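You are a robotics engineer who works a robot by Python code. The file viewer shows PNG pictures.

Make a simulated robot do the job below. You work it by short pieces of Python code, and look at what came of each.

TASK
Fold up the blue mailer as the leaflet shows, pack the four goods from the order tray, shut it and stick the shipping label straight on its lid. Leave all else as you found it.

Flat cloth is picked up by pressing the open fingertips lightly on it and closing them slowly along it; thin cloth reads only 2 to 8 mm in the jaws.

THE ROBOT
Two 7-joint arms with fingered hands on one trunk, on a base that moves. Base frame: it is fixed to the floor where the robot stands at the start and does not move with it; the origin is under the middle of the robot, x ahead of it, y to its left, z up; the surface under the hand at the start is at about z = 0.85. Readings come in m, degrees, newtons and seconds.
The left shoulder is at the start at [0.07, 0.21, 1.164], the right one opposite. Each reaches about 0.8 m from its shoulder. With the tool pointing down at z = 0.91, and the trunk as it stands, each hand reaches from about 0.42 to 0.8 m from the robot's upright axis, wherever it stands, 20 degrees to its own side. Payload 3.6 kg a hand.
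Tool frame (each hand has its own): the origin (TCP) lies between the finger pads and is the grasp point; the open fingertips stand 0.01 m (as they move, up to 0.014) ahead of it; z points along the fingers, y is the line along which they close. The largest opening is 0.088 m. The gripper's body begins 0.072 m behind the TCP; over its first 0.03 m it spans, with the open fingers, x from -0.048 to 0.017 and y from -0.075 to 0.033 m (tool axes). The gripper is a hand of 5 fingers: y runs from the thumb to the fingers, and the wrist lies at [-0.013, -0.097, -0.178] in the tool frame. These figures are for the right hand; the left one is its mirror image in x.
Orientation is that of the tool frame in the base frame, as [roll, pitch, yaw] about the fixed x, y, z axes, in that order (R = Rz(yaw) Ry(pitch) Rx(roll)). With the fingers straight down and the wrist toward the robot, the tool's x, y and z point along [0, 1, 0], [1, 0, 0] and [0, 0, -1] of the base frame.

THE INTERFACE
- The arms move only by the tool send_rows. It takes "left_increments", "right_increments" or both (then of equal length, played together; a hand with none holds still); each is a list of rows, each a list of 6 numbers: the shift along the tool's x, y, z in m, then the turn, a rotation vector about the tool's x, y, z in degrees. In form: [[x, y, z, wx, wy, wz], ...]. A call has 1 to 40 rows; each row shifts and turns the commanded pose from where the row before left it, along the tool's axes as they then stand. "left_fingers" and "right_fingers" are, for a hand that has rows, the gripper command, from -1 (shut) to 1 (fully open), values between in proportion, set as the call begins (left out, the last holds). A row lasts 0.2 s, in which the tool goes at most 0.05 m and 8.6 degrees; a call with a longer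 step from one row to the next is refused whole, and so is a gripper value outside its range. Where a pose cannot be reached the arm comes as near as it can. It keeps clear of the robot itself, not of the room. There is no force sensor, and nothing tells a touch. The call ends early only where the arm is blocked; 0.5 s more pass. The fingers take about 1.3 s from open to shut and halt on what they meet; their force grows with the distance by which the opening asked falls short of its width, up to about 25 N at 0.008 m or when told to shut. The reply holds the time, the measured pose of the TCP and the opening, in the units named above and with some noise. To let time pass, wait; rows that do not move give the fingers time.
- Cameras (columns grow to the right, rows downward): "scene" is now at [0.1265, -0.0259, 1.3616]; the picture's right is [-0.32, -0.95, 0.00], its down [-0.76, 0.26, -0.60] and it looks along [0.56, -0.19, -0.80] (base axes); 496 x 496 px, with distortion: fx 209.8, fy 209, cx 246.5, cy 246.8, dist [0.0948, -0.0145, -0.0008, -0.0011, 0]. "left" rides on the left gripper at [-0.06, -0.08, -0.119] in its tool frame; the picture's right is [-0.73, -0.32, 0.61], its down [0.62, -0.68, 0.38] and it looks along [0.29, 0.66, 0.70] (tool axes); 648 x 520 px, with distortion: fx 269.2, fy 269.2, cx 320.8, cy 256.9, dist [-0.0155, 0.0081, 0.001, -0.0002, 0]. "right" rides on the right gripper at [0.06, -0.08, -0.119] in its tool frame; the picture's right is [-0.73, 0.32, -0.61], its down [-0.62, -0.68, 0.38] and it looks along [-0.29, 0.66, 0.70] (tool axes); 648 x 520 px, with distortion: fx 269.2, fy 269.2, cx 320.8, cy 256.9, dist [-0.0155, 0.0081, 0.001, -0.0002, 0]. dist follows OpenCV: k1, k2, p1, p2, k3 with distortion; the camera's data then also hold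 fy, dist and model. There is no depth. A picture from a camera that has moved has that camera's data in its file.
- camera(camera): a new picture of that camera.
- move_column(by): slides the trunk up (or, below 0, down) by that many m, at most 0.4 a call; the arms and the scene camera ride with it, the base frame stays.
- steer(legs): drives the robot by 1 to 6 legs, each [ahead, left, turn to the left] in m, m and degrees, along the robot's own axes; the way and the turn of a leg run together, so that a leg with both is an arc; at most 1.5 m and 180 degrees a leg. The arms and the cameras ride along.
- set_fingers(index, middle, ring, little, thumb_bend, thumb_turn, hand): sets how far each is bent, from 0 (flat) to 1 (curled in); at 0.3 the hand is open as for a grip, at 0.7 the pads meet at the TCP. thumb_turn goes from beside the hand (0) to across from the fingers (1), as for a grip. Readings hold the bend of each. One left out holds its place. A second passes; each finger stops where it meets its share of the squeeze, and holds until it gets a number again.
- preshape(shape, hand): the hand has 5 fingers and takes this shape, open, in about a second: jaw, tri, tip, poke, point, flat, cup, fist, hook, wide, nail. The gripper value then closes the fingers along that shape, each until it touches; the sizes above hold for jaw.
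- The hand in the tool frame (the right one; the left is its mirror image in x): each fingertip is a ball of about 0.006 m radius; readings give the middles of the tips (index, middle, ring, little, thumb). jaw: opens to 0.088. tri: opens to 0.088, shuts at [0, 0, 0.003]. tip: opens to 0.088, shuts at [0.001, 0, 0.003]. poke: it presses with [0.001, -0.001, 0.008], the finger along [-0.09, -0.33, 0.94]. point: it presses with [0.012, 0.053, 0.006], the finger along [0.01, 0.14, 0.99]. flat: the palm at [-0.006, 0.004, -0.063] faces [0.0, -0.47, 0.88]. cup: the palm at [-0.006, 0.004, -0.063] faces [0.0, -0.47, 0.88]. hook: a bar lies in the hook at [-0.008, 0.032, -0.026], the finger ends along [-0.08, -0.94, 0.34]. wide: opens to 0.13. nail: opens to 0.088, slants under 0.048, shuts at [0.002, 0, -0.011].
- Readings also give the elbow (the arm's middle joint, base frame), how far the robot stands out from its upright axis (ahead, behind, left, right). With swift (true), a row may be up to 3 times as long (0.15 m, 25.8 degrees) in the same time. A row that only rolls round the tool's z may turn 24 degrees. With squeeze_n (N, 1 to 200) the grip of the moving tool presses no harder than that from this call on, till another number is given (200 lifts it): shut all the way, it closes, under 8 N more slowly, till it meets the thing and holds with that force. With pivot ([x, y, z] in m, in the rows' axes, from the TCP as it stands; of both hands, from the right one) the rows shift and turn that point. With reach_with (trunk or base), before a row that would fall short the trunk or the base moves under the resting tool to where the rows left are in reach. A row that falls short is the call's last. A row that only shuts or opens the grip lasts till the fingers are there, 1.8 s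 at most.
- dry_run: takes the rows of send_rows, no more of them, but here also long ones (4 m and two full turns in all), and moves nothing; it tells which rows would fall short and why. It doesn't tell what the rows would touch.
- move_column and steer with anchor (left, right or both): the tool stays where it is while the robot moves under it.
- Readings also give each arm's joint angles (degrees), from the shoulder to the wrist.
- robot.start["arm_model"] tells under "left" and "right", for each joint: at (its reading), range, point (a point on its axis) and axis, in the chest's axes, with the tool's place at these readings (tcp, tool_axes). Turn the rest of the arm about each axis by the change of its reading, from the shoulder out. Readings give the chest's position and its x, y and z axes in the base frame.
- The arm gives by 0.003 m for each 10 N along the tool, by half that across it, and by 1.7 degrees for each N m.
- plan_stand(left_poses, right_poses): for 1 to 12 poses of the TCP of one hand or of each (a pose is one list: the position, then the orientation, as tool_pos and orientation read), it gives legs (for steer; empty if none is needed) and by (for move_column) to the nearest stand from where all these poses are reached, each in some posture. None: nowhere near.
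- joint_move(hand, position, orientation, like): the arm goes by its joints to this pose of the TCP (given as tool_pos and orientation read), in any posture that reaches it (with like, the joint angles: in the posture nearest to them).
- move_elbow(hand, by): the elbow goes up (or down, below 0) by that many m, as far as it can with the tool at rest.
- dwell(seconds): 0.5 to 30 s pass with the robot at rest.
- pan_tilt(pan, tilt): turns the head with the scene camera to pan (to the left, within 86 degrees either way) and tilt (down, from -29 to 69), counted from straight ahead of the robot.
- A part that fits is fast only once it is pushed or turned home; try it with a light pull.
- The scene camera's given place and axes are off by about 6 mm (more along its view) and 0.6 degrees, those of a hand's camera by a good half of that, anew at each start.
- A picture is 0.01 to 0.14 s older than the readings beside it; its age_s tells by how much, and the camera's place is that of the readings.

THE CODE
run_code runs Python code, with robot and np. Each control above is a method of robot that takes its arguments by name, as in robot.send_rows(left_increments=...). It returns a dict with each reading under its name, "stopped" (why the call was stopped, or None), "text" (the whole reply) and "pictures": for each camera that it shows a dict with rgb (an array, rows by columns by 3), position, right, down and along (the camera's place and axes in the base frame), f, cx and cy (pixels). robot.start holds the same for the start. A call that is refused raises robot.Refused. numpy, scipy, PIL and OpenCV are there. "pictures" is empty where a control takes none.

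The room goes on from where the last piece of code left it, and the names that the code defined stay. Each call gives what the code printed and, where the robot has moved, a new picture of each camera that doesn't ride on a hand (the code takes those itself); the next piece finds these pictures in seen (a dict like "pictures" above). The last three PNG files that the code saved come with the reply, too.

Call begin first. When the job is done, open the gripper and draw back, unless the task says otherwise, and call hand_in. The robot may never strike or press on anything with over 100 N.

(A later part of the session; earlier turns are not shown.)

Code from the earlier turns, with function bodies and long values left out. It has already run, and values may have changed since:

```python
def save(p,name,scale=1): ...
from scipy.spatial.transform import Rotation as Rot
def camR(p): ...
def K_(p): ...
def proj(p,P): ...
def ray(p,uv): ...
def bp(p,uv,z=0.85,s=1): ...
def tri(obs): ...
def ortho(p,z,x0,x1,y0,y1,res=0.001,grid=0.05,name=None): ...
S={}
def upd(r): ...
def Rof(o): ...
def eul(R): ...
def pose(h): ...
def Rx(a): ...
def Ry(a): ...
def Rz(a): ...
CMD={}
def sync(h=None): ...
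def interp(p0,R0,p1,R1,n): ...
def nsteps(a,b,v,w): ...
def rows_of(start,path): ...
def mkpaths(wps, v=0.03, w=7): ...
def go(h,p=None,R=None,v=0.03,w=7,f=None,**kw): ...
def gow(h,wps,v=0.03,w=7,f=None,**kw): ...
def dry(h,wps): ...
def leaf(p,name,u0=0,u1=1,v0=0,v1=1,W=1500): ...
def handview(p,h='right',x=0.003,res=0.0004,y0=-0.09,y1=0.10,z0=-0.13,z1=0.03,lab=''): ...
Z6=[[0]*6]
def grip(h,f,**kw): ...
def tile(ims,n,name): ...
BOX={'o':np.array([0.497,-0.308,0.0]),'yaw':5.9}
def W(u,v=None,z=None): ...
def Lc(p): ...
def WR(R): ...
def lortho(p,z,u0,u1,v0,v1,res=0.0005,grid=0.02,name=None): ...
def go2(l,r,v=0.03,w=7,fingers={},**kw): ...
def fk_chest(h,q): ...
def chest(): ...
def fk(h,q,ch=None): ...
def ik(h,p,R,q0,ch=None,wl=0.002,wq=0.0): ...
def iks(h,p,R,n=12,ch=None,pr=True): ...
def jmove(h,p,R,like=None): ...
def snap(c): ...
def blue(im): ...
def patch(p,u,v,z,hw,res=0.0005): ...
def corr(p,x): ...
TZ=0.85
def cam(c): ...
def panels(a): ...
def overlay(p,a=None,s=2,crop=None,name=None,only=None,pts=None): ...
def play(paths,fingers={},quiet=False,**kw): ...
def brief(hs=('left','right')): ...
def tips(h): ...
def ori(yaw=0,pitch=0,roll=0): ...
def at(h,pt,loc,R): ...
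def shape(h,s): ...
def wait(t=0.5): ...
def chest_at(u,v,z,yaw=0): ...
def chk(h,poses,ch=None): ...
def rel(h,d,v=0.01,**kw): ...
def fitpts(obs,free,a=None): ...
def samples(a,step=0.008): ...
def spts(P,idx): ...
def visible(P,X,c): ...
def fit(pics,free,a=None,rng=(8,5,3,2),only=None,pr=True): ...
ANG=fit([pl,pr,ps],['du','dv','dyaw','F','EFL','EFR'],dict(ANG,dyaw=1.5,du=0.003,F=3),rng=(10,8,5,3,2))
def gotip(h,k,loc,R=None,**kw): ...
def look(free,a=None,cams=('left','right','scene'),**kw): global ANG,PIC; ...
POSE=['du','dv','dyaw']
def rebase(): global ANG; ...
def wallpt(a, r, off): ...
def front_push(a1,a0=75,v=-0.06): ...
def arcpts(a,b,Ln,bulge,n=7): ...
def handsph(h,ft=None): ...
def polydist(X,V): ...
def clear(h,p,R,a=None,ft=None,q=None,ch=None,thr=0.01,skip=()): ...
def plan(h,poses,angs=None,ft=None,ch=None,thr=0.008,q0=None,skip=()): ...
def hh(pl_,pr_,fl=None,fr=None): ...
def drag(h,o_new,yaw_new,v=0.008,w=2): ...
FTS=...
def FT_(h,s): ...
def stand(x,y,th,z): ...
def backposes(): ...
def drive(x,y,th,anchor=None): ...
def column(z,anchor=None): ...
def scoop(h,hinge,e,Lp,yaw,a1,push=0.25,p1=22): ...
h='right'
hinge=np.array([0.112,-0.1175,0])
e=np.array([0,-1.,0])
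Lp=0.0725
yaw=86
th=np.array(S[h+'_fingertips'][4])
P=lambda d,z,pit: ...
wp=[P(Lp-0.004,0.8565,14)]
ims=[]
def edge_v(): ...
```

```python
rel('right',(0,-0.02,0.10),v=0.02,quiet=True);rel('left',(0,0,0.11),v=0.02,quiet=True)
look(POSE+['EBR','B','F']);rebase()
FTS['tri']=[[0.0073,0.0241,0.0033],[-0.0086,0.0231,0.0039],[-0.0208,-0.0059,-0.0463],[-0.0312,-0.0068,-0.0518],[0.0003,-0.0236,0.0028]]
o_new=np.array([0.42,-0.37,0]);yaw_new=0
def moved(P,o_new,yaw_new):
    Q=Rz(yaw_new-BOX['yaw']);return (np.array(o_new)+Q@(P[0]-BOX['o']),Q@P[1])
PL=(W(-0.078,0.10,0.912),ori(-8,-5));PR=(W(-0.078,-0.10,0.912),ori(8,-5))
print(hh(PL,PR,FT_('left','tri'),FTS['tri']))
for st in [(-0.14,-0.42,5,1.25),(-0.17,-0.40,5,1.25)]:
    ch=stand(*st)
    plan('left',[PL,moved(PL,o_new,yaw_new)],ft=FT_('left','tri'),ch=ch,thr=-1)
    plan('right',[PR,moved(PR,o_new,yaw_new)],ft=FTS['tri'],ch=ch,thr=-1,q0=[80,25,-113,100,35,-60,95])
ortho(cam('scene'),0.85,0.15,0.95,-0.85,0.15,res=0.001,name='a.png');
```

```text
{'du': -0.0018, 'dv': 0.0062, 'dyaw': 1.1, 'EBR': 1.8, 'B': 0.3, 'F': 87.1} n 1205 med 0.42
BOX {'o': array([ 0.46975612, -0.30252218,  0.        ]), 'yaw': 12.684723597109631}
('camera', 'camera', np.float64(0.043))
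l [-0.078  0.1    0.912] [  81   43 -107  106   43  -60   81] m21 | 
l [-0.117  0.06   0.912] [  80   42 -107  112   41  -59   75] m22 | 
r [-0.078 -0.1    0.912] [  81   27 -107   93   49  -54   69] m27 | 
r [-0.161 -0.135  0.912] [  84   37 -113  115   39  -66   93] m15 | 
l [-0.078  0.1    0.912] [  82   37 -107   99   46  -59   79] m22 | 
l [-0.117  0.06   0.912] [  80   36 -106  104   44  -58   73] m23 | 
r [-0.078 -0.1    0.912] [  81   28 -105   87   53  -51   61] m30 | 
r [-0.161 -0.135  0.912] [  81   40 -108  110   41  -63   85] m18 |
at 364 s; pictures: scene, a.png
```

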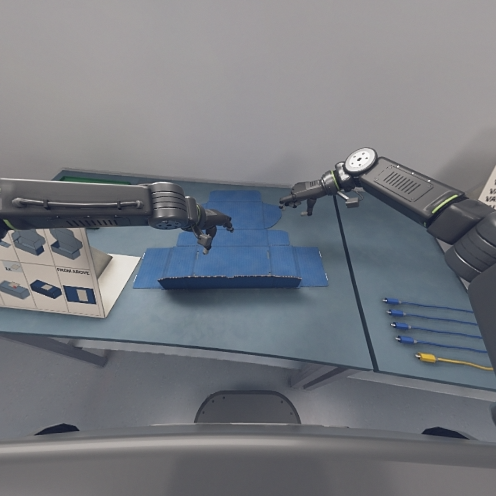

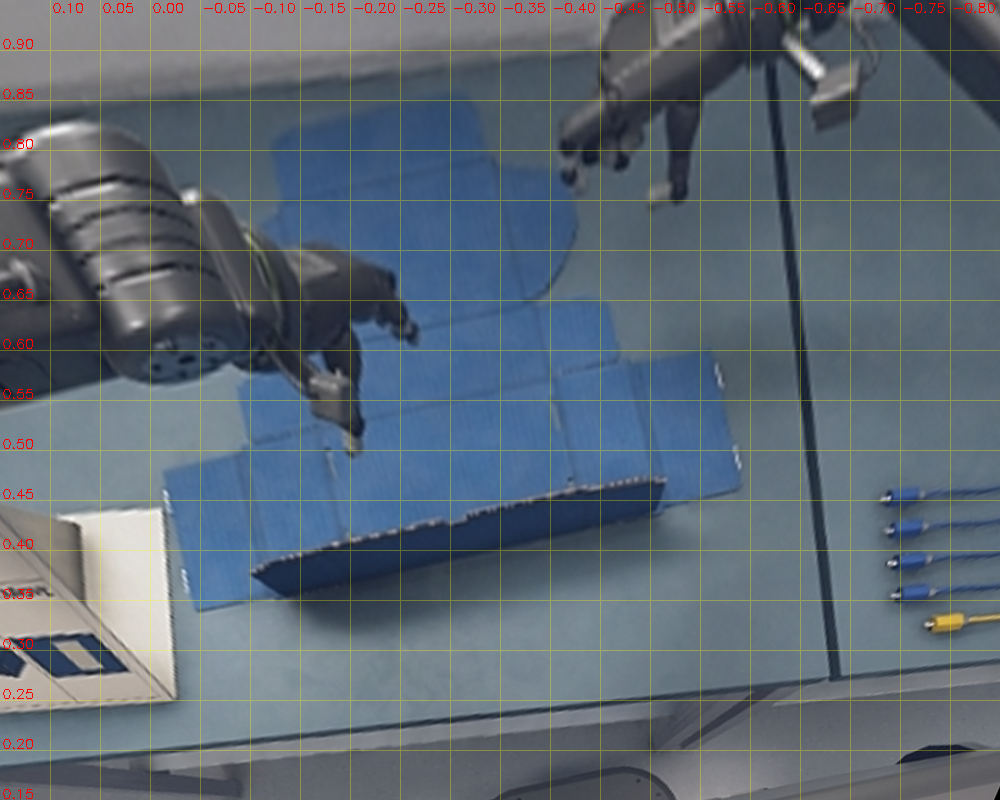

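```python
go2([(W(-0.078,0.10,0.99),ori(-8,-5))],[(W(-0.078,-0.12,0.99),ori(15,-5))])
shape('left','tri');shape('right','tri');upd(robot.send_rows(left_increments=Z6,right_increments=Z6,left_fingers=-0.2,right_fingers=-0.2))
column(1.25,'both');drive(-0.15,-0.41,5,'both')
look(POSE+['F'])
uw=-0.0765-0.062*np.cos(np.radians(ANG['F']))+0.003
go2([(W(uw,0.10,0.96),ori(-6,-3)),(W(uw,0.10,0.912),ori(-6,-3))],[(W(uw,-0.10,0.96),ori(6,-3)),(W(uw,-0.10,0.912),ori(6,-3))],v=0.012)
overlay(cam('left'),s=1.4,name='a.png');overlay(cam('right'),s=1.4,name='b.png');
```

```text
left [-0.0764  0.0992  0.9888] op 0.0859 err [ 1.6 -0.8 -1.2] [-0.3 -0.1 -0.2] q [  98   56 -109  138   51  -72   84]
right [-0.0756 -0.1204  0.991 ] op 0.0477 err [ 2.4 -0.4  1. ] [-0.1 -0.2 -0.1] q [  98   41 -108  134   53  -72   86]
None [0.0027, -0.4504, 1.2491] []
None [-0.1528, -0.4059, 5.0] []
{'du': -0.0005, 'dv': -0.0007, 'dyaw': 0.0, 'F': 86.0} n 1216 med 0.34
left [-0.0783  0.0994  0.9101] op 0.0351 err [-0.5 -0.6 -1.9] [-0.   0.1 -0.2] q [  83   40 -110  105   40  -60   87]
right [-0.0778 -0.0985  0.9124] op 0.036 err [0.1 1.5 0.4] [0.1 0.1 0. ] q [  84   27 -111   93   47  -51   74]
at 378 s; pictures: scene, a.png, b.png
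```

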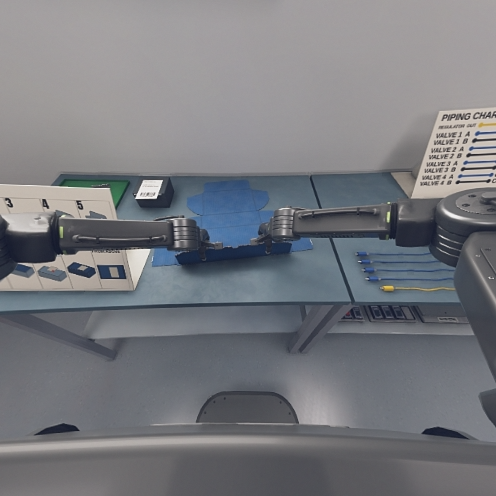

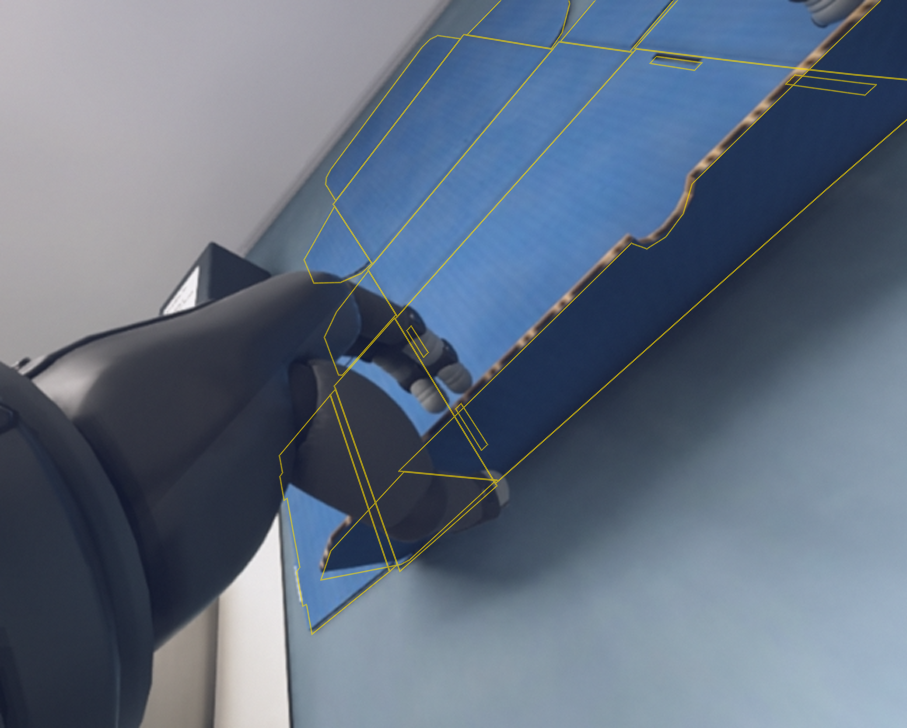

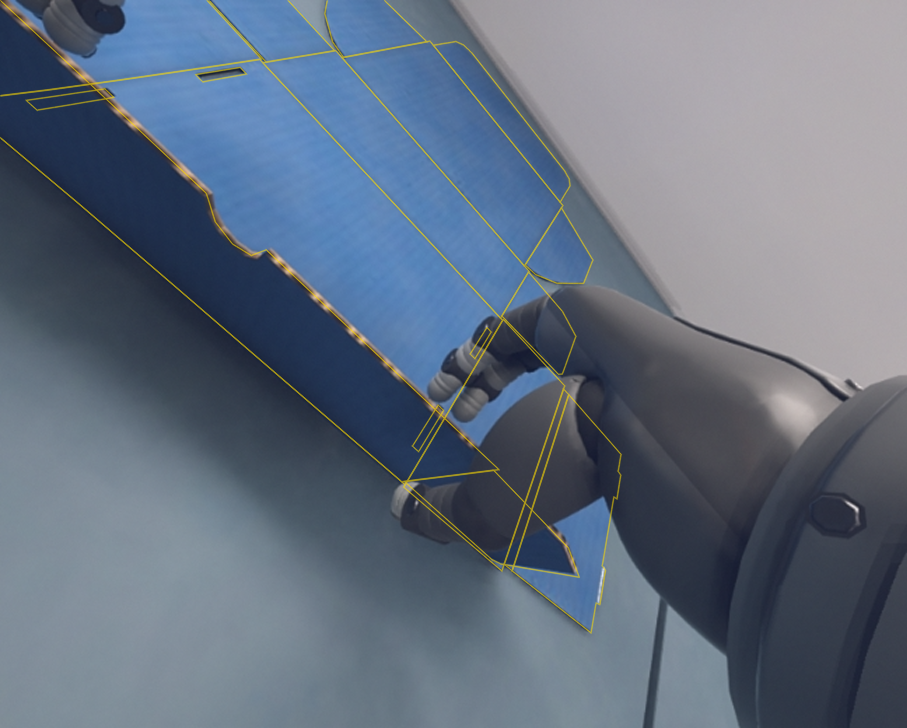

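```python
def grip2(f,**kw): return upd(robot.send_rows(left_increments=Z6,right_increments=Z6,left_fingers=f,right_fingers=f,**kw))
def drag2(o_new,yaw_new,v=0.006,w=1.5):
    o0=BOX['o'].copy();y0=BOX['yaw'];o_new=np.array([o_new[0],o_new[1],0.])
    n=max(1,int(np.ceil(max(np.linalg.norm(o_new-o0)/v,abs(yaw_new-y0)/w))));paths={}
    for h in('left','right'):
        p,R=CMD[h];paths[h]=[(o0+(o_new-o0)*i/n+Rz((yaw_new-y0)*i/n)@(p-o0),Rz((yaw_new-y0)*i/n)@R) for i in range(1,n+1)]
    play(paths);BOX['o']=o_new;BOX['yaw']=yaw_new
grip2(-1,squeeze_n=8);wait()
look(POSE+['F']);rebase()
drag2((0.465,-0.33),9);drag2((0.43,-0.365),-2)
look(POSE+['F'],rng=(12,8,4,2));rebase()
overlay(PIC['scene'],s=3,crop=(100,400,130,330),name='a.png');overlay(PIC['right'],s=1.4,name='b.png');
```

```text
{'du': -0.0029, 'dv': 0.0001, 'dyaw': 0.0, 'F': 87.2} n 906 med 0.36
BOX {'o': array([ 0.46689124, -0.30302612,  0.        ]), 'yaw': 12.734616683315718}
left [-0.0755  0.077   0.9119] op 0.0 err [ 0.5 -1.7 -0.1] [-0.1  0.3  0.2] q [  82   38 -110  103   41  -59   84]
right [-0.0902 -0.12    0.9116] op 0.0 err [-1.   0.8 -0.4] [-0.1  0.2 -0.1] q [  84   31 -111   98   44  -54   78]
left [-0.0938  0.0818  0.9131] op 0.0 err [ 0.7 -1.5  1.1] [-0.1 -0.2  0.2] q [  84   38 -112  107   41  -54   78]
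right [-0.1335 -0.1135  0.9121] op 0.0011 err [-0.7 -0.5  0.1] [-0.2 -0.3 -0.1] q [  83   36 -111  113   38  -68   95]
{'du': -0.0012, 'dv': -0.0019, 'dyaw': 0.1, 'F': 89.5} n 926 med 0.33
BOX {'o': array([ 0.42877586, -0.36687094,  0.        ]), 'yaw': -1.8904009100360726}
at 385 s; pictures: scene, a.png, b.png
```

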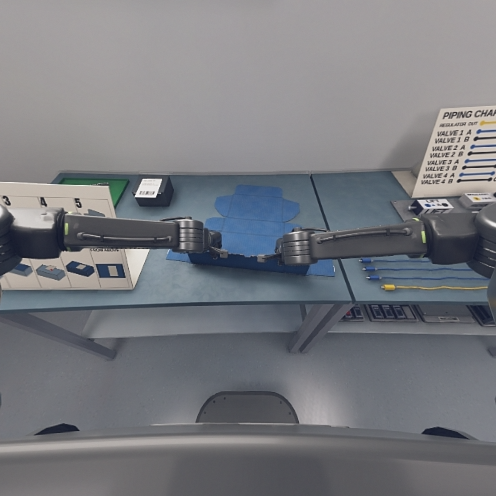

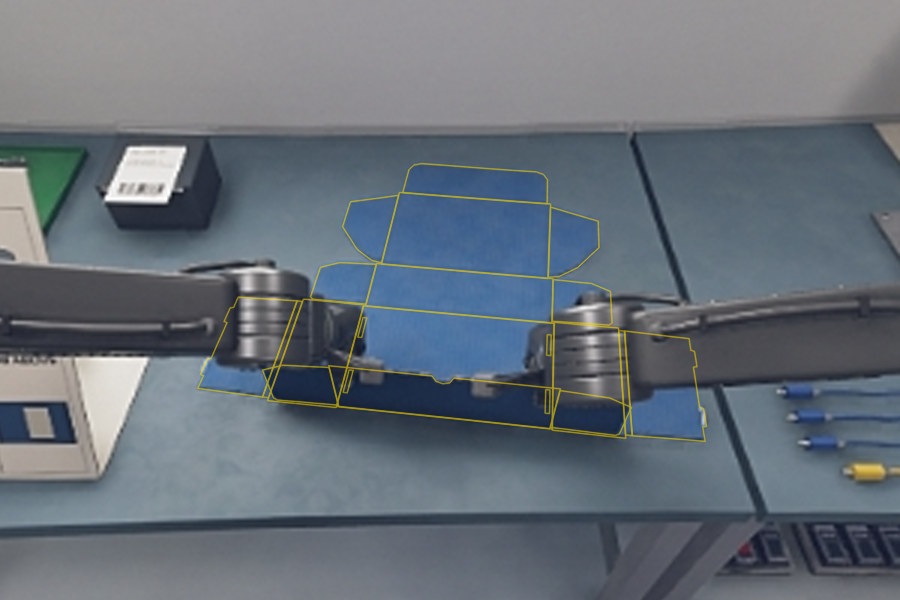

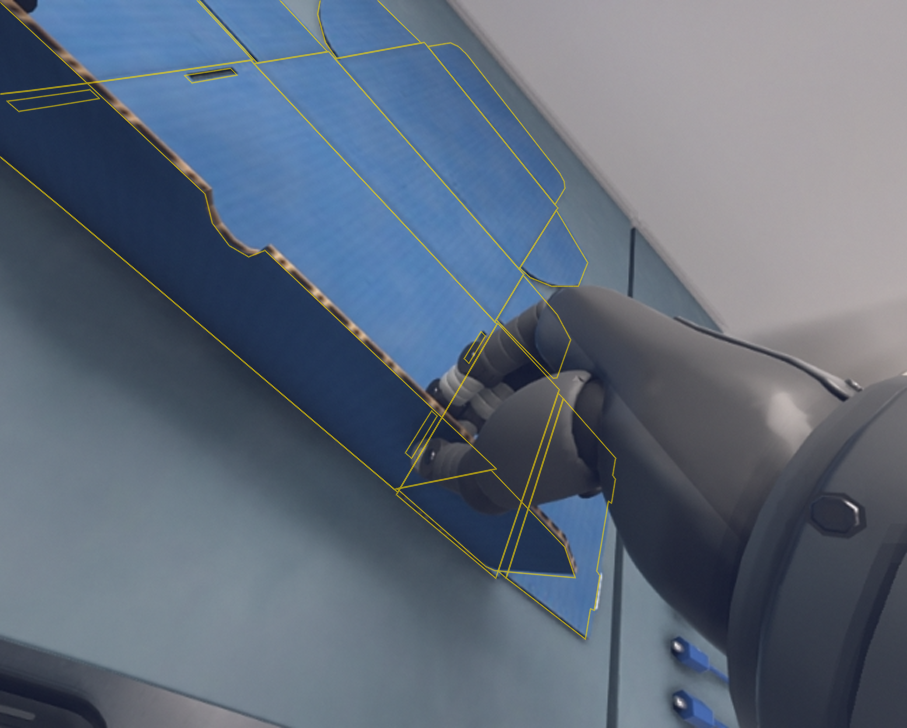

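```python
HOLD={h:CMD[h] for h in('left','right')}
def tiltpose(P,al,dz,du):
    c=W(-0.0765,0,0.851);Q=WR(Ry(al))@Rz(-BOX['yaw']);return (c+Q@(P[0]-c)+WR(np.eye(3))@[du,0,dz],Q@P[1])
go2([tiltpose(HOLD['left'],11,0.06,0.004)],[tiltpose(HOLD['right'],11,0.06,0.004)],v=0.006,w=2)
a=dict(pitch=11,dz=0.06-0.0765*np.sin(np.radians(11)),du=0.002,B=3,L=3,T=1,SL=-4,SR=-4)
look(POSE+['pitch','dz','B','L','T','F','SL','SR'],a,rng=(14,10,6,4,2))
overlay(PIC['scene'],s=3,crop=(100,400,130,330),name='a.png');overlay(PIC['right'],s=1.4,name='b.png');
```

```text
left [-0.0574  0.1013  0.971 ] op 0.0 err [ 0.5 -0.7  0.7] [-0.   0.1 -0.1] q [  92   35 -108   99   68  -59   60]
right [-0.0579 -0.0981  0.9719] op 0.0008 err [ 0.6 -0.1  1.5] [-0.   0.1 -0. ] q [  90   36 -105  106   62  -68   79]
{'du': 0.002, 'dv': 0.0013, 'dyaw': -0.2, 'pitch': 9.2, 'dz': 0.0457, 'B': 1.7, 'L': 1.5, 'T': 0.4, 'F': 92.5, 'SL': 1.3, 'SR': 0.9} n 957 med 0.34
at 388 s; pictures: scene, a.png, b.png
```

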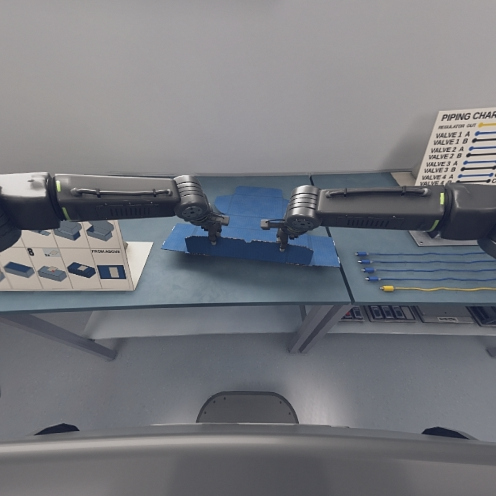

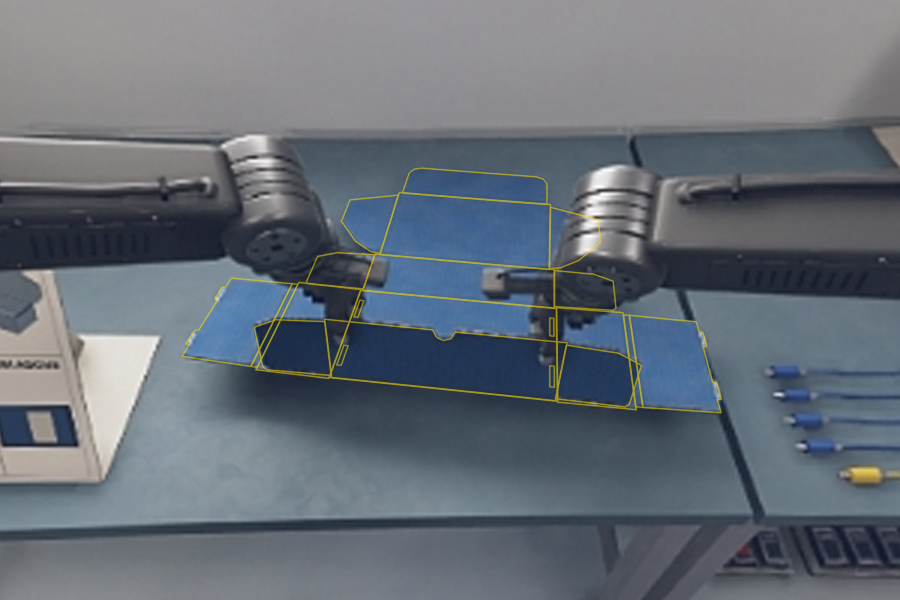

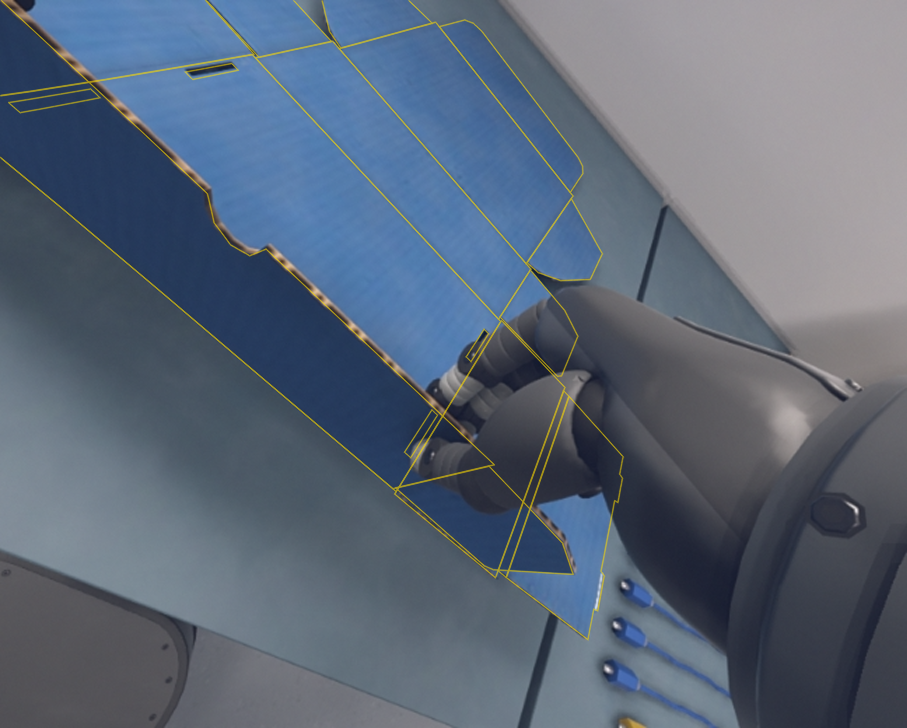

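```python
go2([HOLD['left']],[HOLD['right']],v=0.006,w=2,quiet=True)
grip2(-0.2);wait()
go2([(CMD['left'][0]+[0,0,0.07],None)],[(CMD['right'][0]+[0,0,0.07],None)],v=0.015,quiet=True)
ANG.update(pitch=0,dz=0,B=0,L=0,T=0,SL=0,SR=0,du=0,dv=0,dyaw=0,F=88)
look(POSE+['F']);rebase()
import types
_hs=handsph
def handsph(h,ft=None):
    N,X,r=_hs(h,ft);r=r.copy();r[0]=0.052;r[3]=0.019;r[4]=0.012;return N,X,r
FA=np.array([0,0.88,0.47]);FA/=np.linalg.norm(FA)
def flatori(yaw,slope,roll=0): return ori(yaw,28-slope)@Rot.from_rotvec(np.radians(roll)*FA).as_matrix()
def mindist(h,p,R,a,ft,ignore=(),ign_parts=('_tip',)):
    N,X,r=handsph(h,ft);X=Lc(X@R.T+p);best=(9,'')
    m=np.array([not n.endswith(ign_parts) for n in N])
    d=X[:,2]-TZ-r;i=d.argmin();best=min(best,(d[i],N[i]+'/table'))
    for n,(fr,V) in panels(dict(ANG,**a)).items():
        if n.startswith('slot') or n in ignore: continue
        d=np.where(m,polydist(X,V)-r-0.0008,9);i=d.argmin();best=min(best,(d[i],N[i]+'/'+n))
    return best
for al in [45,70,100,130]:
    out=[]
    for yaw in [85,95,105,115]:
      for slope in [5,15,25,35]:
        for roll in [-60,-30,0,30,60]:
          for k in [0,1]:
            d,z=wallpt(al,0.064,0.0075);P_=at('right',FTS['flat'][k],(0.0765+d,-0.095,z),flatori(yaw,slope,roll))
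            c=mindist('right',*P_,dict(B=al),FTS['flat']);out.append((round(c[0]*1000,1),yaw,slope,roll,k,c[1]))
    for yaw in [85,95,105,115]: print(al,sorted([o for o in out if o[1]==yaw],reverse=True)[:3])
```

```text
{'du': -0.0034, 'dv': 0.0017, 'dyaw': -0.4, 'F': 91.4} n 1081 med 0.31
BOX {'o': array([ 0.42547565, -0.36504098,  0.        ]), 'yaw': -2.328663594607292}
45 [(np.float64(-3.4), 85, 5, 60, 1, 'middle/EBR'), (np.float64(-4.4), 85, 35, -60, 0, 'index/B'), (np.float64(-5.1), 85, 15, 60, 0, 'little_tip/table')]
45 [(np.float64(-0.5), 95, 5, 60, 1, 'index/DR'), (np.float64(-2.4), 95, 15, 60, 1, 'middle/DR'), (np.float64(-2.7), 95, 5, 30, 1, 'middle/EBR')]
45 [(np.float64(-1.8), 105, 5, 30, 1, 'index/EBR'), (np.float64(-3.3), 105, 15, 60, 1, 'index/DR'), (np.float64(-4.4), 105, 15, 30, 1, 'middle/DR')]
45 [(np.float64(-1.3), 115, 15, 30, 0, 'index/B'), (np.float64(-1.5), 115, 5, 30, 0, 'thumb/EBR'), (np.float64(-2.8), 115, 5, -30, 1, 'index/EBR')]
70 [(np.float64(2.6), 85, 15, 60, 0, 'index/B'), (np.float64(1.9), 85, 5, 60, 0, 'thumb/EBR'), (np.float64(-0.0), 85, 5, 30, 0, 'index/B')]
70 [(np.float64(2.1), 95, 25, 60, 0, 'thumb/DR'), (np.float64(1.4), 95, 5, 60, 0, 'thumb/DR'), (np.float64(1.0), 95, 15, 30, 0, 'index/B')]
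70 [(np.float64(1.9), 105, 15, 30, 0, 'thumb/DR'), (np.float64(-0.9), 105, 25, 30, 0, 'thumb/DR'), (np.float64(-1.8), 105, 5, 30, 0, 'thumb/EBR')]
70 [(np.float64(2.9), 115, 5, 30, 0, 'thumb/EBR'), (np.float64(2.7), 115, 5, 60, 0, 'thumb/DR'), (np.float64(0.1), 115, 5, -60, 1, 'middle/B')]
100 [(np.float64(3.6), 85, 5, 30, 0, 'index/B'), (np.float64(1.5), 85, 15, 30, 0, 'thumb/DR'), (np.float64(0.9), 85, 15, 0, 0, 'index/B')]
100 [(np.float64(2.0), 95, 15, 0, 0, 'thumb/EBR'), (np.float64(1.4), 95, 35, 60, 0, 'thumb/DR'), (np.float64(1.1), 95, 25, 60, 0, 'thumb/DR')]
100 [(np.float64(8.8), 105, 5, 60, 0, 'index/B'), (np.float64(7.8), 105, 15, 60, 0, 'thumb/DR'), (np.float64(7.4), 105, 25, 60, 0, 'thumb/DR')]
100 [(np.float64(10.2), 115, 5, 60, 0, 'index/B'), (np.float64(10.1), 115, 15, 60, 0, 'index/B'), (np.float64(10.0), 115, 25, 60, 0, 'index/B')]
130 [(np.float64(9.2), 85, 35, 30, 0, 'index/B'), (np.float64(7.5), 85, 35, 60, 1, 'middle/B'), (np.float64(7.2), 85, 35, 60, 0, 'middle/B')]
130 [(np.float64(9.9), 95, 35, 30, 0, 'index/B'), (np.float64(9.3), 95, 25, 30, 0, 'index/B'), (np.float64(8.8), 95, 35, 60, 1, 'middle/B')]
130 [(np.float64(10.6), 105, 35, 30, 0, 'index/B'), (np.float64(10.2), 105, 25, 30, 0, 'index/B'), (np.float64(10.0), 105, 35, 60, 1, 'middle/B')]
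130 [(np.float64(11.1), 115, 35, 60, 1, 'middle/B'), (np.float64(11.1), 115, 35, 30, 0, 'index/B'), (np.float64(11.0), 115, 25, 30, 0, 'index/B')]
at 394 s; pictures: scene
```

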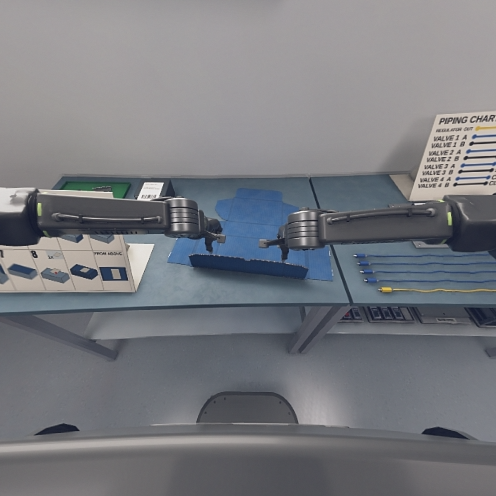

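```python
def backpose(al,r=0.062,v=-0.092,ft=None):
    ft=np.array(FTS['flat'] if ft is None else ft)
    R=flatori(np.interp(al,[10,70,130],[98,102,98]),np.interp(al,[10,50,130],[12,14,27]),np.interp(al,[10,22,70,130],[0,0,45,40]))
    a=np.radians(al);e=WR(np.eye(3))@[np.cos(a),0,np.sin(a)];n=WR(np.eye(3))@[np.sin(a),0,-np.cos(a)];s=WR(np.eye(3))@[0,1,0]
    T=ft[:3]@R.T;m=T[:2].mean(0)
    p=W(0.0765,0,0.851)+e*(r-m@e)+s*(v-m@s)+n*(0.0075-(T@n).min())
    return p,R
als=[14,25,45,70,100,130]
for st in [(-0.02,-0.44,5,1.22),(-0.02,-0.48,12,1.22),(-0.05,-0.46,12,1.18)]:
    ch=stand(*st);print(st)
    plan('right',[backpose(a) for a in als],[dict(B=a) for a in als],ft=FTS['flat'],ch=ch,q0=[70,30,-85,55,130,-50,-80],thr=0.002)
    PL=(W(-0.076,0.028,0.912),ori(-10,-8))
    plan('left',[PL,tiltpose(PL,12,0.08,0.005),(W(0.005,0.05,0.862),ori(-35,0)),(W(-0.01,0.225,0.862),ori(-10,0))],[{},{},dict(B=75),dict(B=130)],ft=FT_('left','jaw'),ch=ch,thr=-1)
```

```text
(-0.02, -0.44, 5, 1.22)
r [ 0.15  -0.167  0.819] [  59   26  -76   38  130  -69 -102] m12 | little/DR:-8 ring/DR:-7 index/B:-7 ring/L:-6 middle/B:-6 middle/L:-5 middle/DR:-4 thumb/EBR:-2
r [ 0.147 -0.167  0.83 ] [ 60  26 -76  39 129 -71 -98] m10 | palm/DR:-11 index/B:-8 ring/DR:-8 middle/DR:-7 middle/L:-6 little/DR:-6 middle/B:-4 thumb/EBR:-2
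r [ 0.126 -0.17   0.851] [ 66  22 -87  30 138 -81 -85] m0 | index/DR:-7 index/B:-6 index/EBR:-5 index/L:-2 index_tip/B:0 thumb/EBR:1
r [ 0.092 -0.172  0.886] [  77   25 -118   40  164  -81  -67] ERR 0.007 m0 | thumb/DR:0 index_tip/B:0 thumb_tip/DR:2
r [ 0.057 -0.173  0.902] [  76   37 -102   64  143  -72  -52] m9 | thumb_tip/DR:-3 thumb/DR:-2 index_tip/B:0
r [ 0.021 -0.173  0.898] [ 74  44 -98  81 131 -64 -41] m17 | index_tip/B:0 index_tip/L:1
l [-0.076  0.028  0.912] [  92   37 -119  134   40  -68   94] m10 | 
l [-0.058  0.028  0.991] [ 107   36 -115  127   76  -63   77] m17 | 
l [0.005 0.05  0.862] [  77   45 -110  114   39  -40   51] m30 | 
l [-0.01   0.225  0.862] [  68   70 -100  116   36  -39   54] m28 | arm/leaflet:23 wrist/leaflet:34
(-0.02, -0.48, 12, 1.22)
r [ 0.15  -0.167  0.819] [ 55  36 -72  52 128 -61 -94] m20 | little/DR:-8 ring/DR:-7 index/B:-7 ring/L:-6 middle/B:-6 middle/L:-5 middle/DR:-4 thumb/EBR:-2
r [ 0.147 -0.167  0.83 ] [ 55  36 -71  53 125 -64 -90] m17 | palm/DR:-11 index/B:-8 ring/DR:-8 middle/DR:-7 middle/L:-6 little/DR:-6 middle/B:-4 thumb/EBR:-2
r [ 0.126 -0.17   0.851] [ 61  34 -79  48 132 -73 -76] m8 | index/DR:-7 index/B:-6 index/EBR:-5 index/L:-2 index_tip/B:0 thumb/EBR:1
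r [ 0.092 -0.172  0.886] [ 67  35 -91  49 142 -80 -56] m1 | thumb/DR:0 index_tip/B:0 thumb_tip/DR:2
r [ 0.057 -0.173  0.902] [ 69  45 -91  73 135 -69 -44] m12 | thumb_tip/DR:-3 thumb/DR:-2 index_tip/B:0
r [ 0.021 -0.173  0.898] [ 68  51 -91  88 125 -61 -34] m20 | index_tip/B:0 index_tip/L:1
l [-0.076  0.028  0.912] [  89   38 -115  130   42  -64   83] m14 | 
l [-0.058  0.028  0.991] [ 105   35 -112  122   78  -63   67] m18 | 
l [0.005 0.05  0.862] [  77   41 -108  108   48  -36   37] m36 | 
l [-0.01   0.225  0.862] [ 69  63 -98 107  47 -36  40] m37 | arm/leaflet:29 wrist/leaflet:34
(-0.05, -0.46, 12, 1.18)
r [ 0.15  -0.167  0.819] [ 61  36 -75  46 131 -67 -95] m14 | little/DR:-8 ring/DR:-7 index/B:-7 ring/L:-6 middle/B:-6 middle/L:-5 middle/DR:-4 thumb/EBR:-2
r [ 0.147 -0.167  0.83 ] [ 62  36 -75  46 130 -69 -92] m12 | palm/DR:-11 index/B:-8 ring/DR:-8 middle/DR:-7 middle/L:-6 little/DR:-6 middle/B:-4 thumb/EBR:-2
r [ 0.126 -0.17   0.851] [ 68  32 -85  39 139 -80 -79] m1 | index/DR:-7 index/B:-6 index/EBR:-5 index/L:-2 index_tip/B:0 thumb/EBR:1
r [ 0.092 -0.172  0.886] [  82   33 -117   45  164  -81  -63] ERR 0.006 m0 | thumb/DR:0 index_tip/B:0 thumb_tip/DR:2
r [ 0.057 -0.173  0.902] [  80   44 -102   67  145  -73  -49] m8 | thumb_tip/DR:-3 thumb/DR:-2 index_tip/B:0
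r [ 0.021 -0.173  0.898] [ 78  51 -98  83 133 -66 -38] m15 | index_tip/B:0 index_tip/L:1
l [-0.076  0.028  0.912] [  97   33 -114  126   52  -63   81] m18 | 
l [-0.058  0.028  0.991] [ 110   29 -111  115   87  -63   62] m18 | 
l [0.005 0.05  0.862] [  83   37 -108  105   57  -38   35] m39 | 
l [-0.01   0.225  0.862] [ 76  59 -99 107  53 -41  39] m37 | arm/leaflet:27 wrist/leaflet:34
at 394 s; pictures: none, as the robot has not moved
```

```python
go2([(W(-0.076,0.05,0.99),ori(-10,-8))],[(W(0.0,-0.25,1.0),ori(45,0))],quiet=True)
column(1.23,'both');drive(-0.015,-0.49,14,'both');brief()
shape('right','flat');wait();print(S['right_fingertips'])
look(POSE+['F']);rebase()
RF=flatori(100,12,0)
gow('right',[at('right',S['right_fingertips'][1],(0.14,-0.215,0.94),RF),at('right',S['right_fingertips'][1],(0.14,-0.215,0.872),RF)],v=0.02)
gow('left',[(W(-0.073,0.03,0.96),ori(-6,-6)),(W(-0.073,0.03,0.912),ori(-6,-6))],v=0.012)
grip('left',-1,squeeze_n=15);wait()
print(np.round(tips('right'),3),clear('right',*pose('right'),q=S['right_joint angles']))
overlay(cam('right'),s=1.4,name='b.png');overlay(cam('scene'),s=3,crop=(120,420,130,360),name='a.png');
```

```text
None [-0.1447, -0.4092, 1.2296] []
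None [-0.0112, -0.4938, 14.1] []
left [-0.0755  0.0503  0.9882] op 0.0345 err [0. 0. 0.] [0. 0. 0.] q [  96   47 -108  135   56  -66   71]
right [ 5.000e-04 -2.511e-01  9.986e-01] op 0.0344 err [0. 0. 0.] [0. 0. 0.] q [  97   83 -111  142   56  -50   41]
[[0.0097, 0.0805, -0.0203], [-0.0083, 0.0894, -0.0158], [-0.027, 0.0827, -0.0194], [-0.0458, 0.0634, -0.0297], [0.0337, 0.0463, -0.0393]]
{'du': 0.0014, 'dv': -0.0005, 'dyaw': 0.0, 'F': 91.5} n 1279 med 0.49
BOX {'o': array([ 0.42680927, -0.36556621,  0.        ]), 'yaw': -2.31805777538826}
right [ 0.1479 -0.2984  0.8327] op 0.0 err [ 1.9 -1.6  0.5] [-0.   0.2  0.1] q [  58   51  -86   54  145  -67 -109]
left [-0.0727  0.0283  0.9133] op 0.0345 err [ 0.3 -1.7  1.3] [-0.1  0.1  0.1] q [  84   40 -112  131   37  -67   84]
[[ 0.126 -0.23   0.875]
 [ 0.143 -0.217  0.874]
 [ 0.162 -0.221  0.874]
 [ 0.184 -0.239  0.879]
 [ 0.109 -0.271  0.883]]
at 413 s; pictures: scene, b.png, a.png
```

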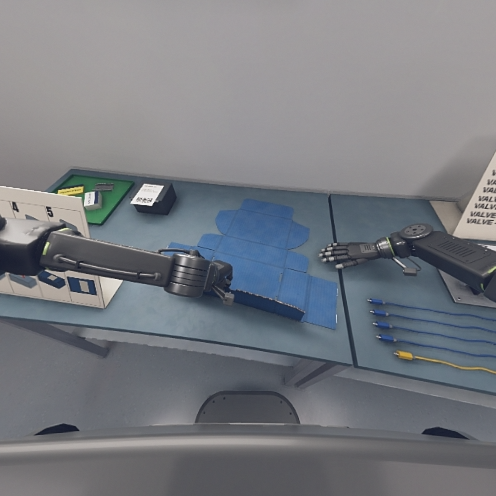

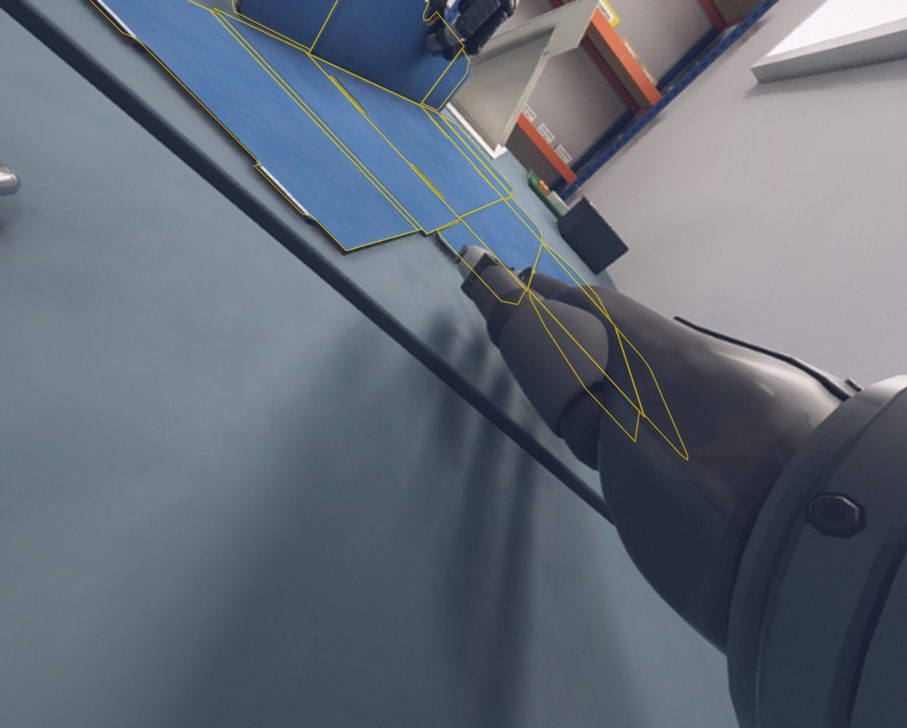

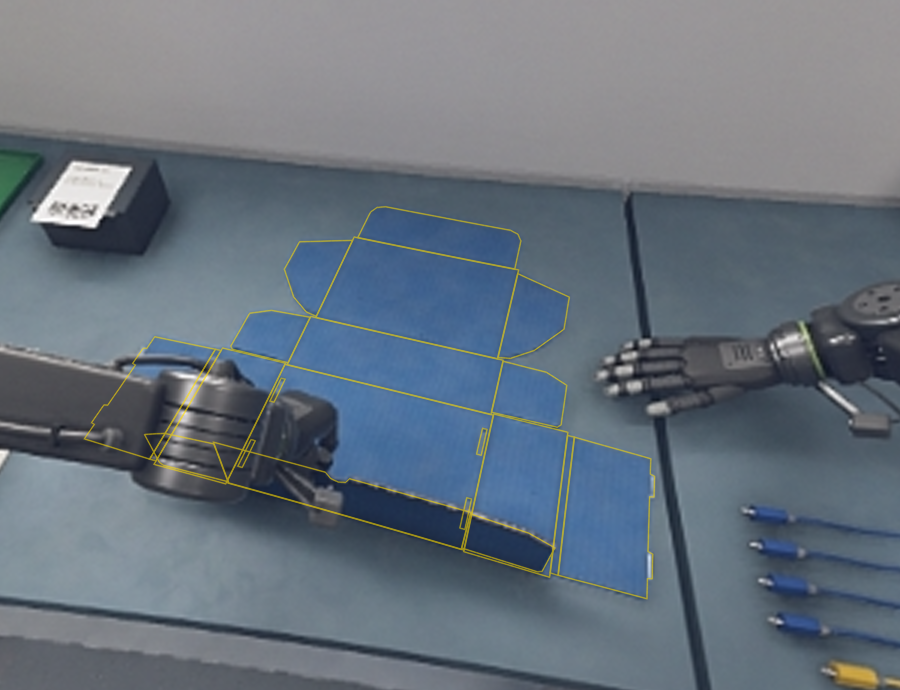

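```python
HOLD['left']=CMD['left']
go('left',*tiltpose(HOLD['left'],12,0.085,0.007),v=0.006,w=2)
a=dict(pitch=12.5,dz=0.085-0.0765*np.sin(np.radians(12.5)),du=0.004,B=1.7,L=1.5,T=0.4,SL=1,SR=1)
look(POSE+['pitch','roll','dz','B','L','F'],a,rng=(14,10,6,4,2))
print(np.round(panels(ANG)['EBR'][1],3),np.round(panels(ANG)['DR'][1],3))
overlay(PIC['right'],s=1.4,name='b.png');overlay(PIC['scene'],s=3,crop=(120,420,130,360),name='a.png');
```

```text
left [-0.0516  0.0293  0.9974] op 0.0 err [ 1.8 -0.7  2.5] [0.2 0.  0.2] q [  96   37 -104  123   71  -70   68]
{'du': 0.0043, 'dv': -0.0016, 'dyaw': -0.0, 'pitch': 13.2, 'roll': 0.5, 'dz': 0.0681, 'B': 2.7, 'L': 0.9, 'F': 90.8} n 1011 med 0.36
[[ 0.081 -0.119  0.9  ]
 [ 0.082 -0.188  0.902]
 [ 0.086 -0.192  0.901]
 [ 0.138 -0.192  0.891]
 [ 0.15  -0.168  0.889]
 [ 0.152 -0.119  0.887]] [[ 0.156 -0.113  0.886]
 [ 0.159 -0.127  0.886]
 [ 0.177 -0.151  0.882]
 [ 0.219 -0.18   0.875]
 [ 0.272 -0.18   0.866]
 [ 0.295 -0.113  0.863]]
at 417 s; pictures: scene, b.png, a.png
```

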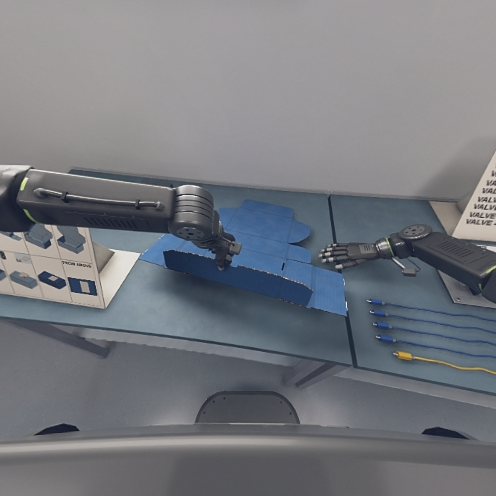

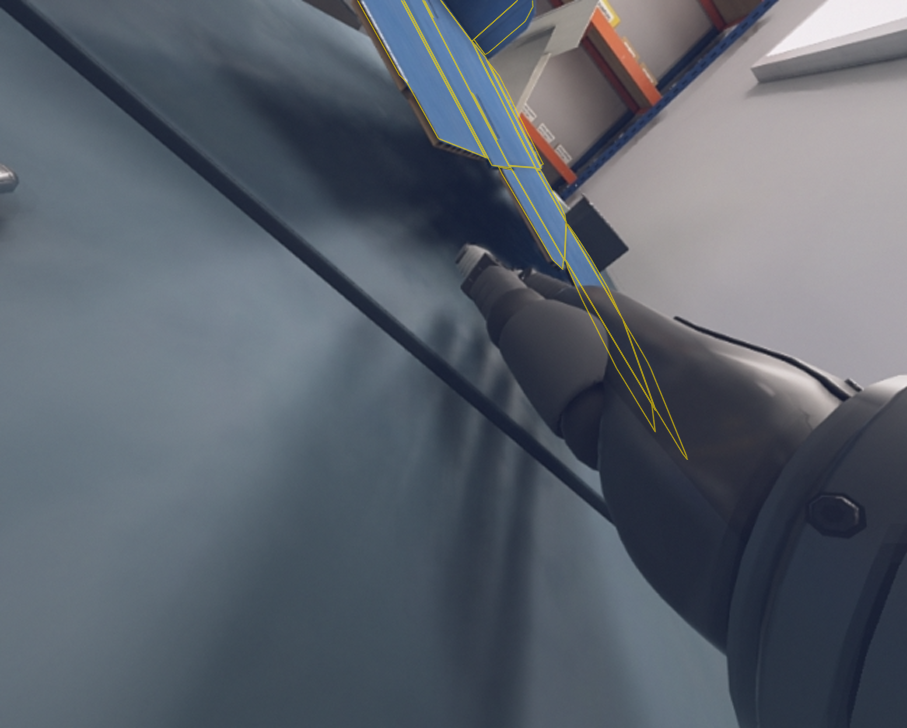

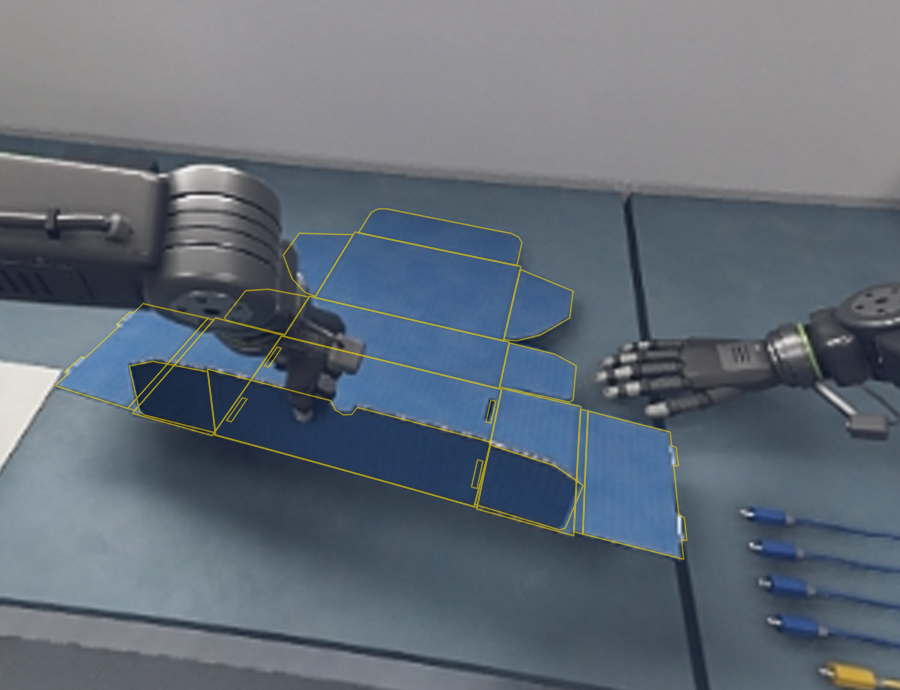

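```python
FTS['flat']=S['right_fingertips'];mid=FTS['flat'][1]
RF=flatori(99,11,0)
wp=[at('right',mid,(0.142,-0.215,0.8605),RF),at('right',mid,(0.138,-0.14,0.8605),RF),at('right',mid,(0.136,-0.092,0.8605),RF)]
plan('right',wp,thr=0.005)
gow('right',wp,v=0.008)
print(np.round(tips('right'),3))
look(POSE+['pitch','roll','dz','B','L','EBR'],rng=(8,4,2))
overlay(PIC['right'],s=1.4,name='b.png');overlay(PIC['scene'],s=3,crop=(120,420,130,360),name='a.png');
```

```text
r [ 0.146 -0.296  0.818] [  50   48  -73   49  138  -70 -109] m11 | ring_tip/table:4 middle_tip/table:4
r [ 0.142 -0.221  0.818] [ 48  43 -67  56 129 -63 -99] m18 | index/EBR:1 middle/EBR:3 ring_tip/table:4 middle_tip/table:4
r [ 0.14  -0.173  0.818] [ 48  39 -65  57 123 -60 -94] m21 | palm/EBR:-14 little/DR:-7 middle/EBR:-6 index/EBR:-5 ring/DR:-1 ring/EBR:2 ring_tip/table:4 middle_tip/table:4
right [ 0.1417 -0.1726  0.8185] op 0.0 err [1.6 0.6 0.9] [ 0.1 -0.2  0. ] q [ 56  41 -82  59 138 -55 -98]
[[ 0.121 -0.104  0.862]
 [ 0.138 -0.092  0.86 ]
 [ 0.157 -0.096  0.861]
 [ 0.179 -0.114  0.866]
 [ 0.103 -0.146  0.87 ]]
{'du': 0.0037, 'dv': -0.0029, 'dyaw': 0.1, 'pitch': 13.6, 'roll': -1.9, 'dz': 0.0693, 'B': 2.7, 'L': 2.3, 'EBR': 3.1} n 896 med 0.33
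at 421 s; pictures: scene, b.png, a.png
```

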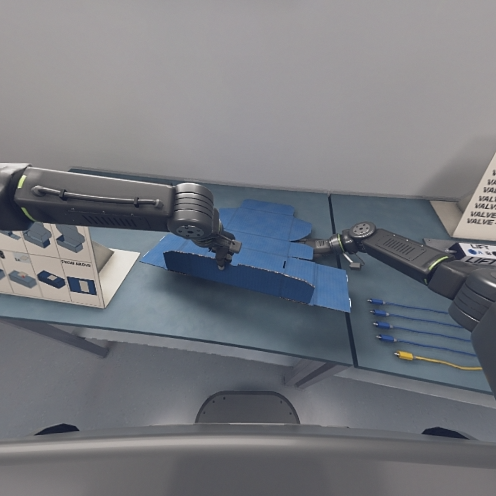

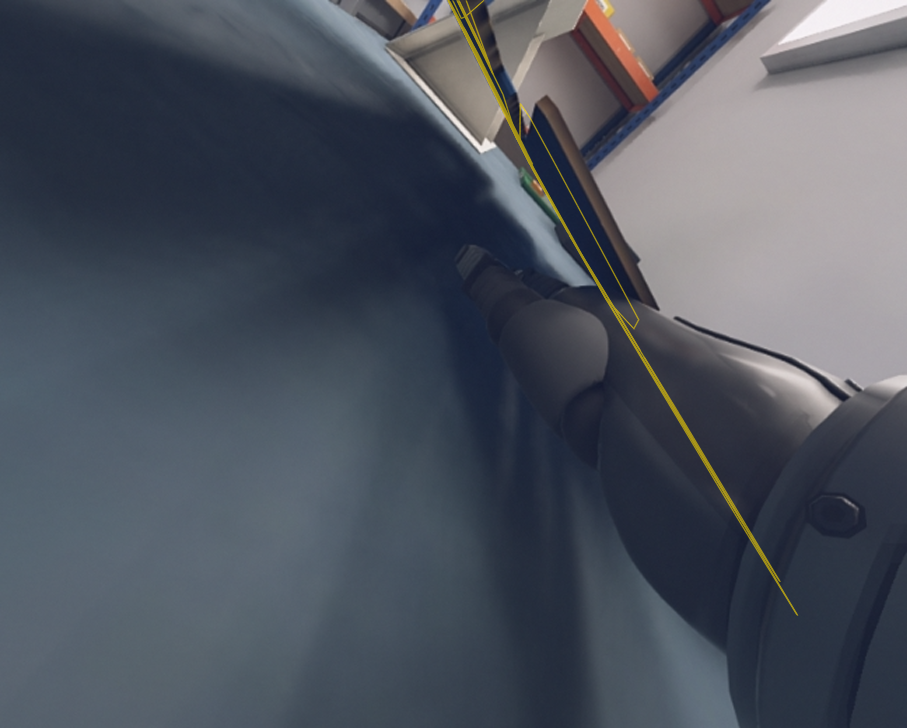

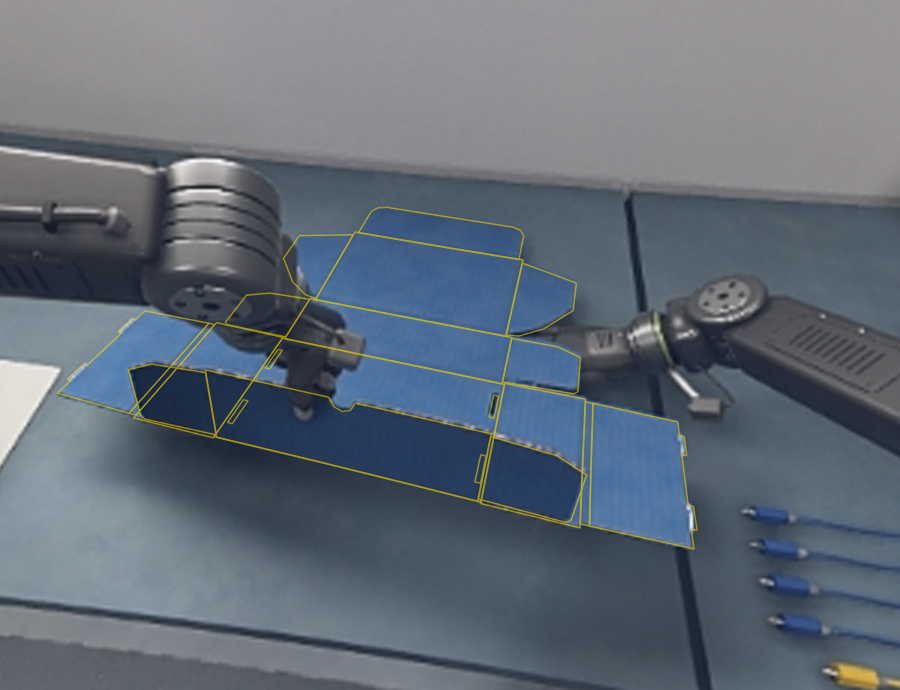

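```python
go('left',*tiltpose(HOLD['left'],-3,0.006,0.0),v=0.005,w=2)
grip('left',-0.2);wait()
rel('left',(0,0,0.06),v=0.012,quiet=True)
a=dict(pitch=-7,roll=-3,dz=0.018,du=0.0,dv=0,B=0,L=-1,T=0,EBR=6,SL=2)
look(POSE+['pitch','roll','dz','B','L','F','EBR','SL'],a,rng=(16,12,8,4,2))
overlay(PIC['left'],s=1.4,name='b.png');overlay(PIC['scene'],s=3,crop=(120,420,130,360),name='a.png');
```

```text
left [-0.0739  0.03    0.9192] op 0.0 err [2.3 0.  1.1] [-0.3  0.   0. ] q [  85   41 -112  134   33  -68   85]
{'du': 0.0051, 'dv': -0.0016, 'dyaw': 1.6, 'pitch': -6.9, 'roll': -5.5, 'dz': 0.0119, 'B': 11.2, 'L': -15.6, 'F': 100.7, 'EBR': 2.0, 'SL': 10.2} n 625 med 0.59
at 429 s; pictures: scene, b.png, a.png
```

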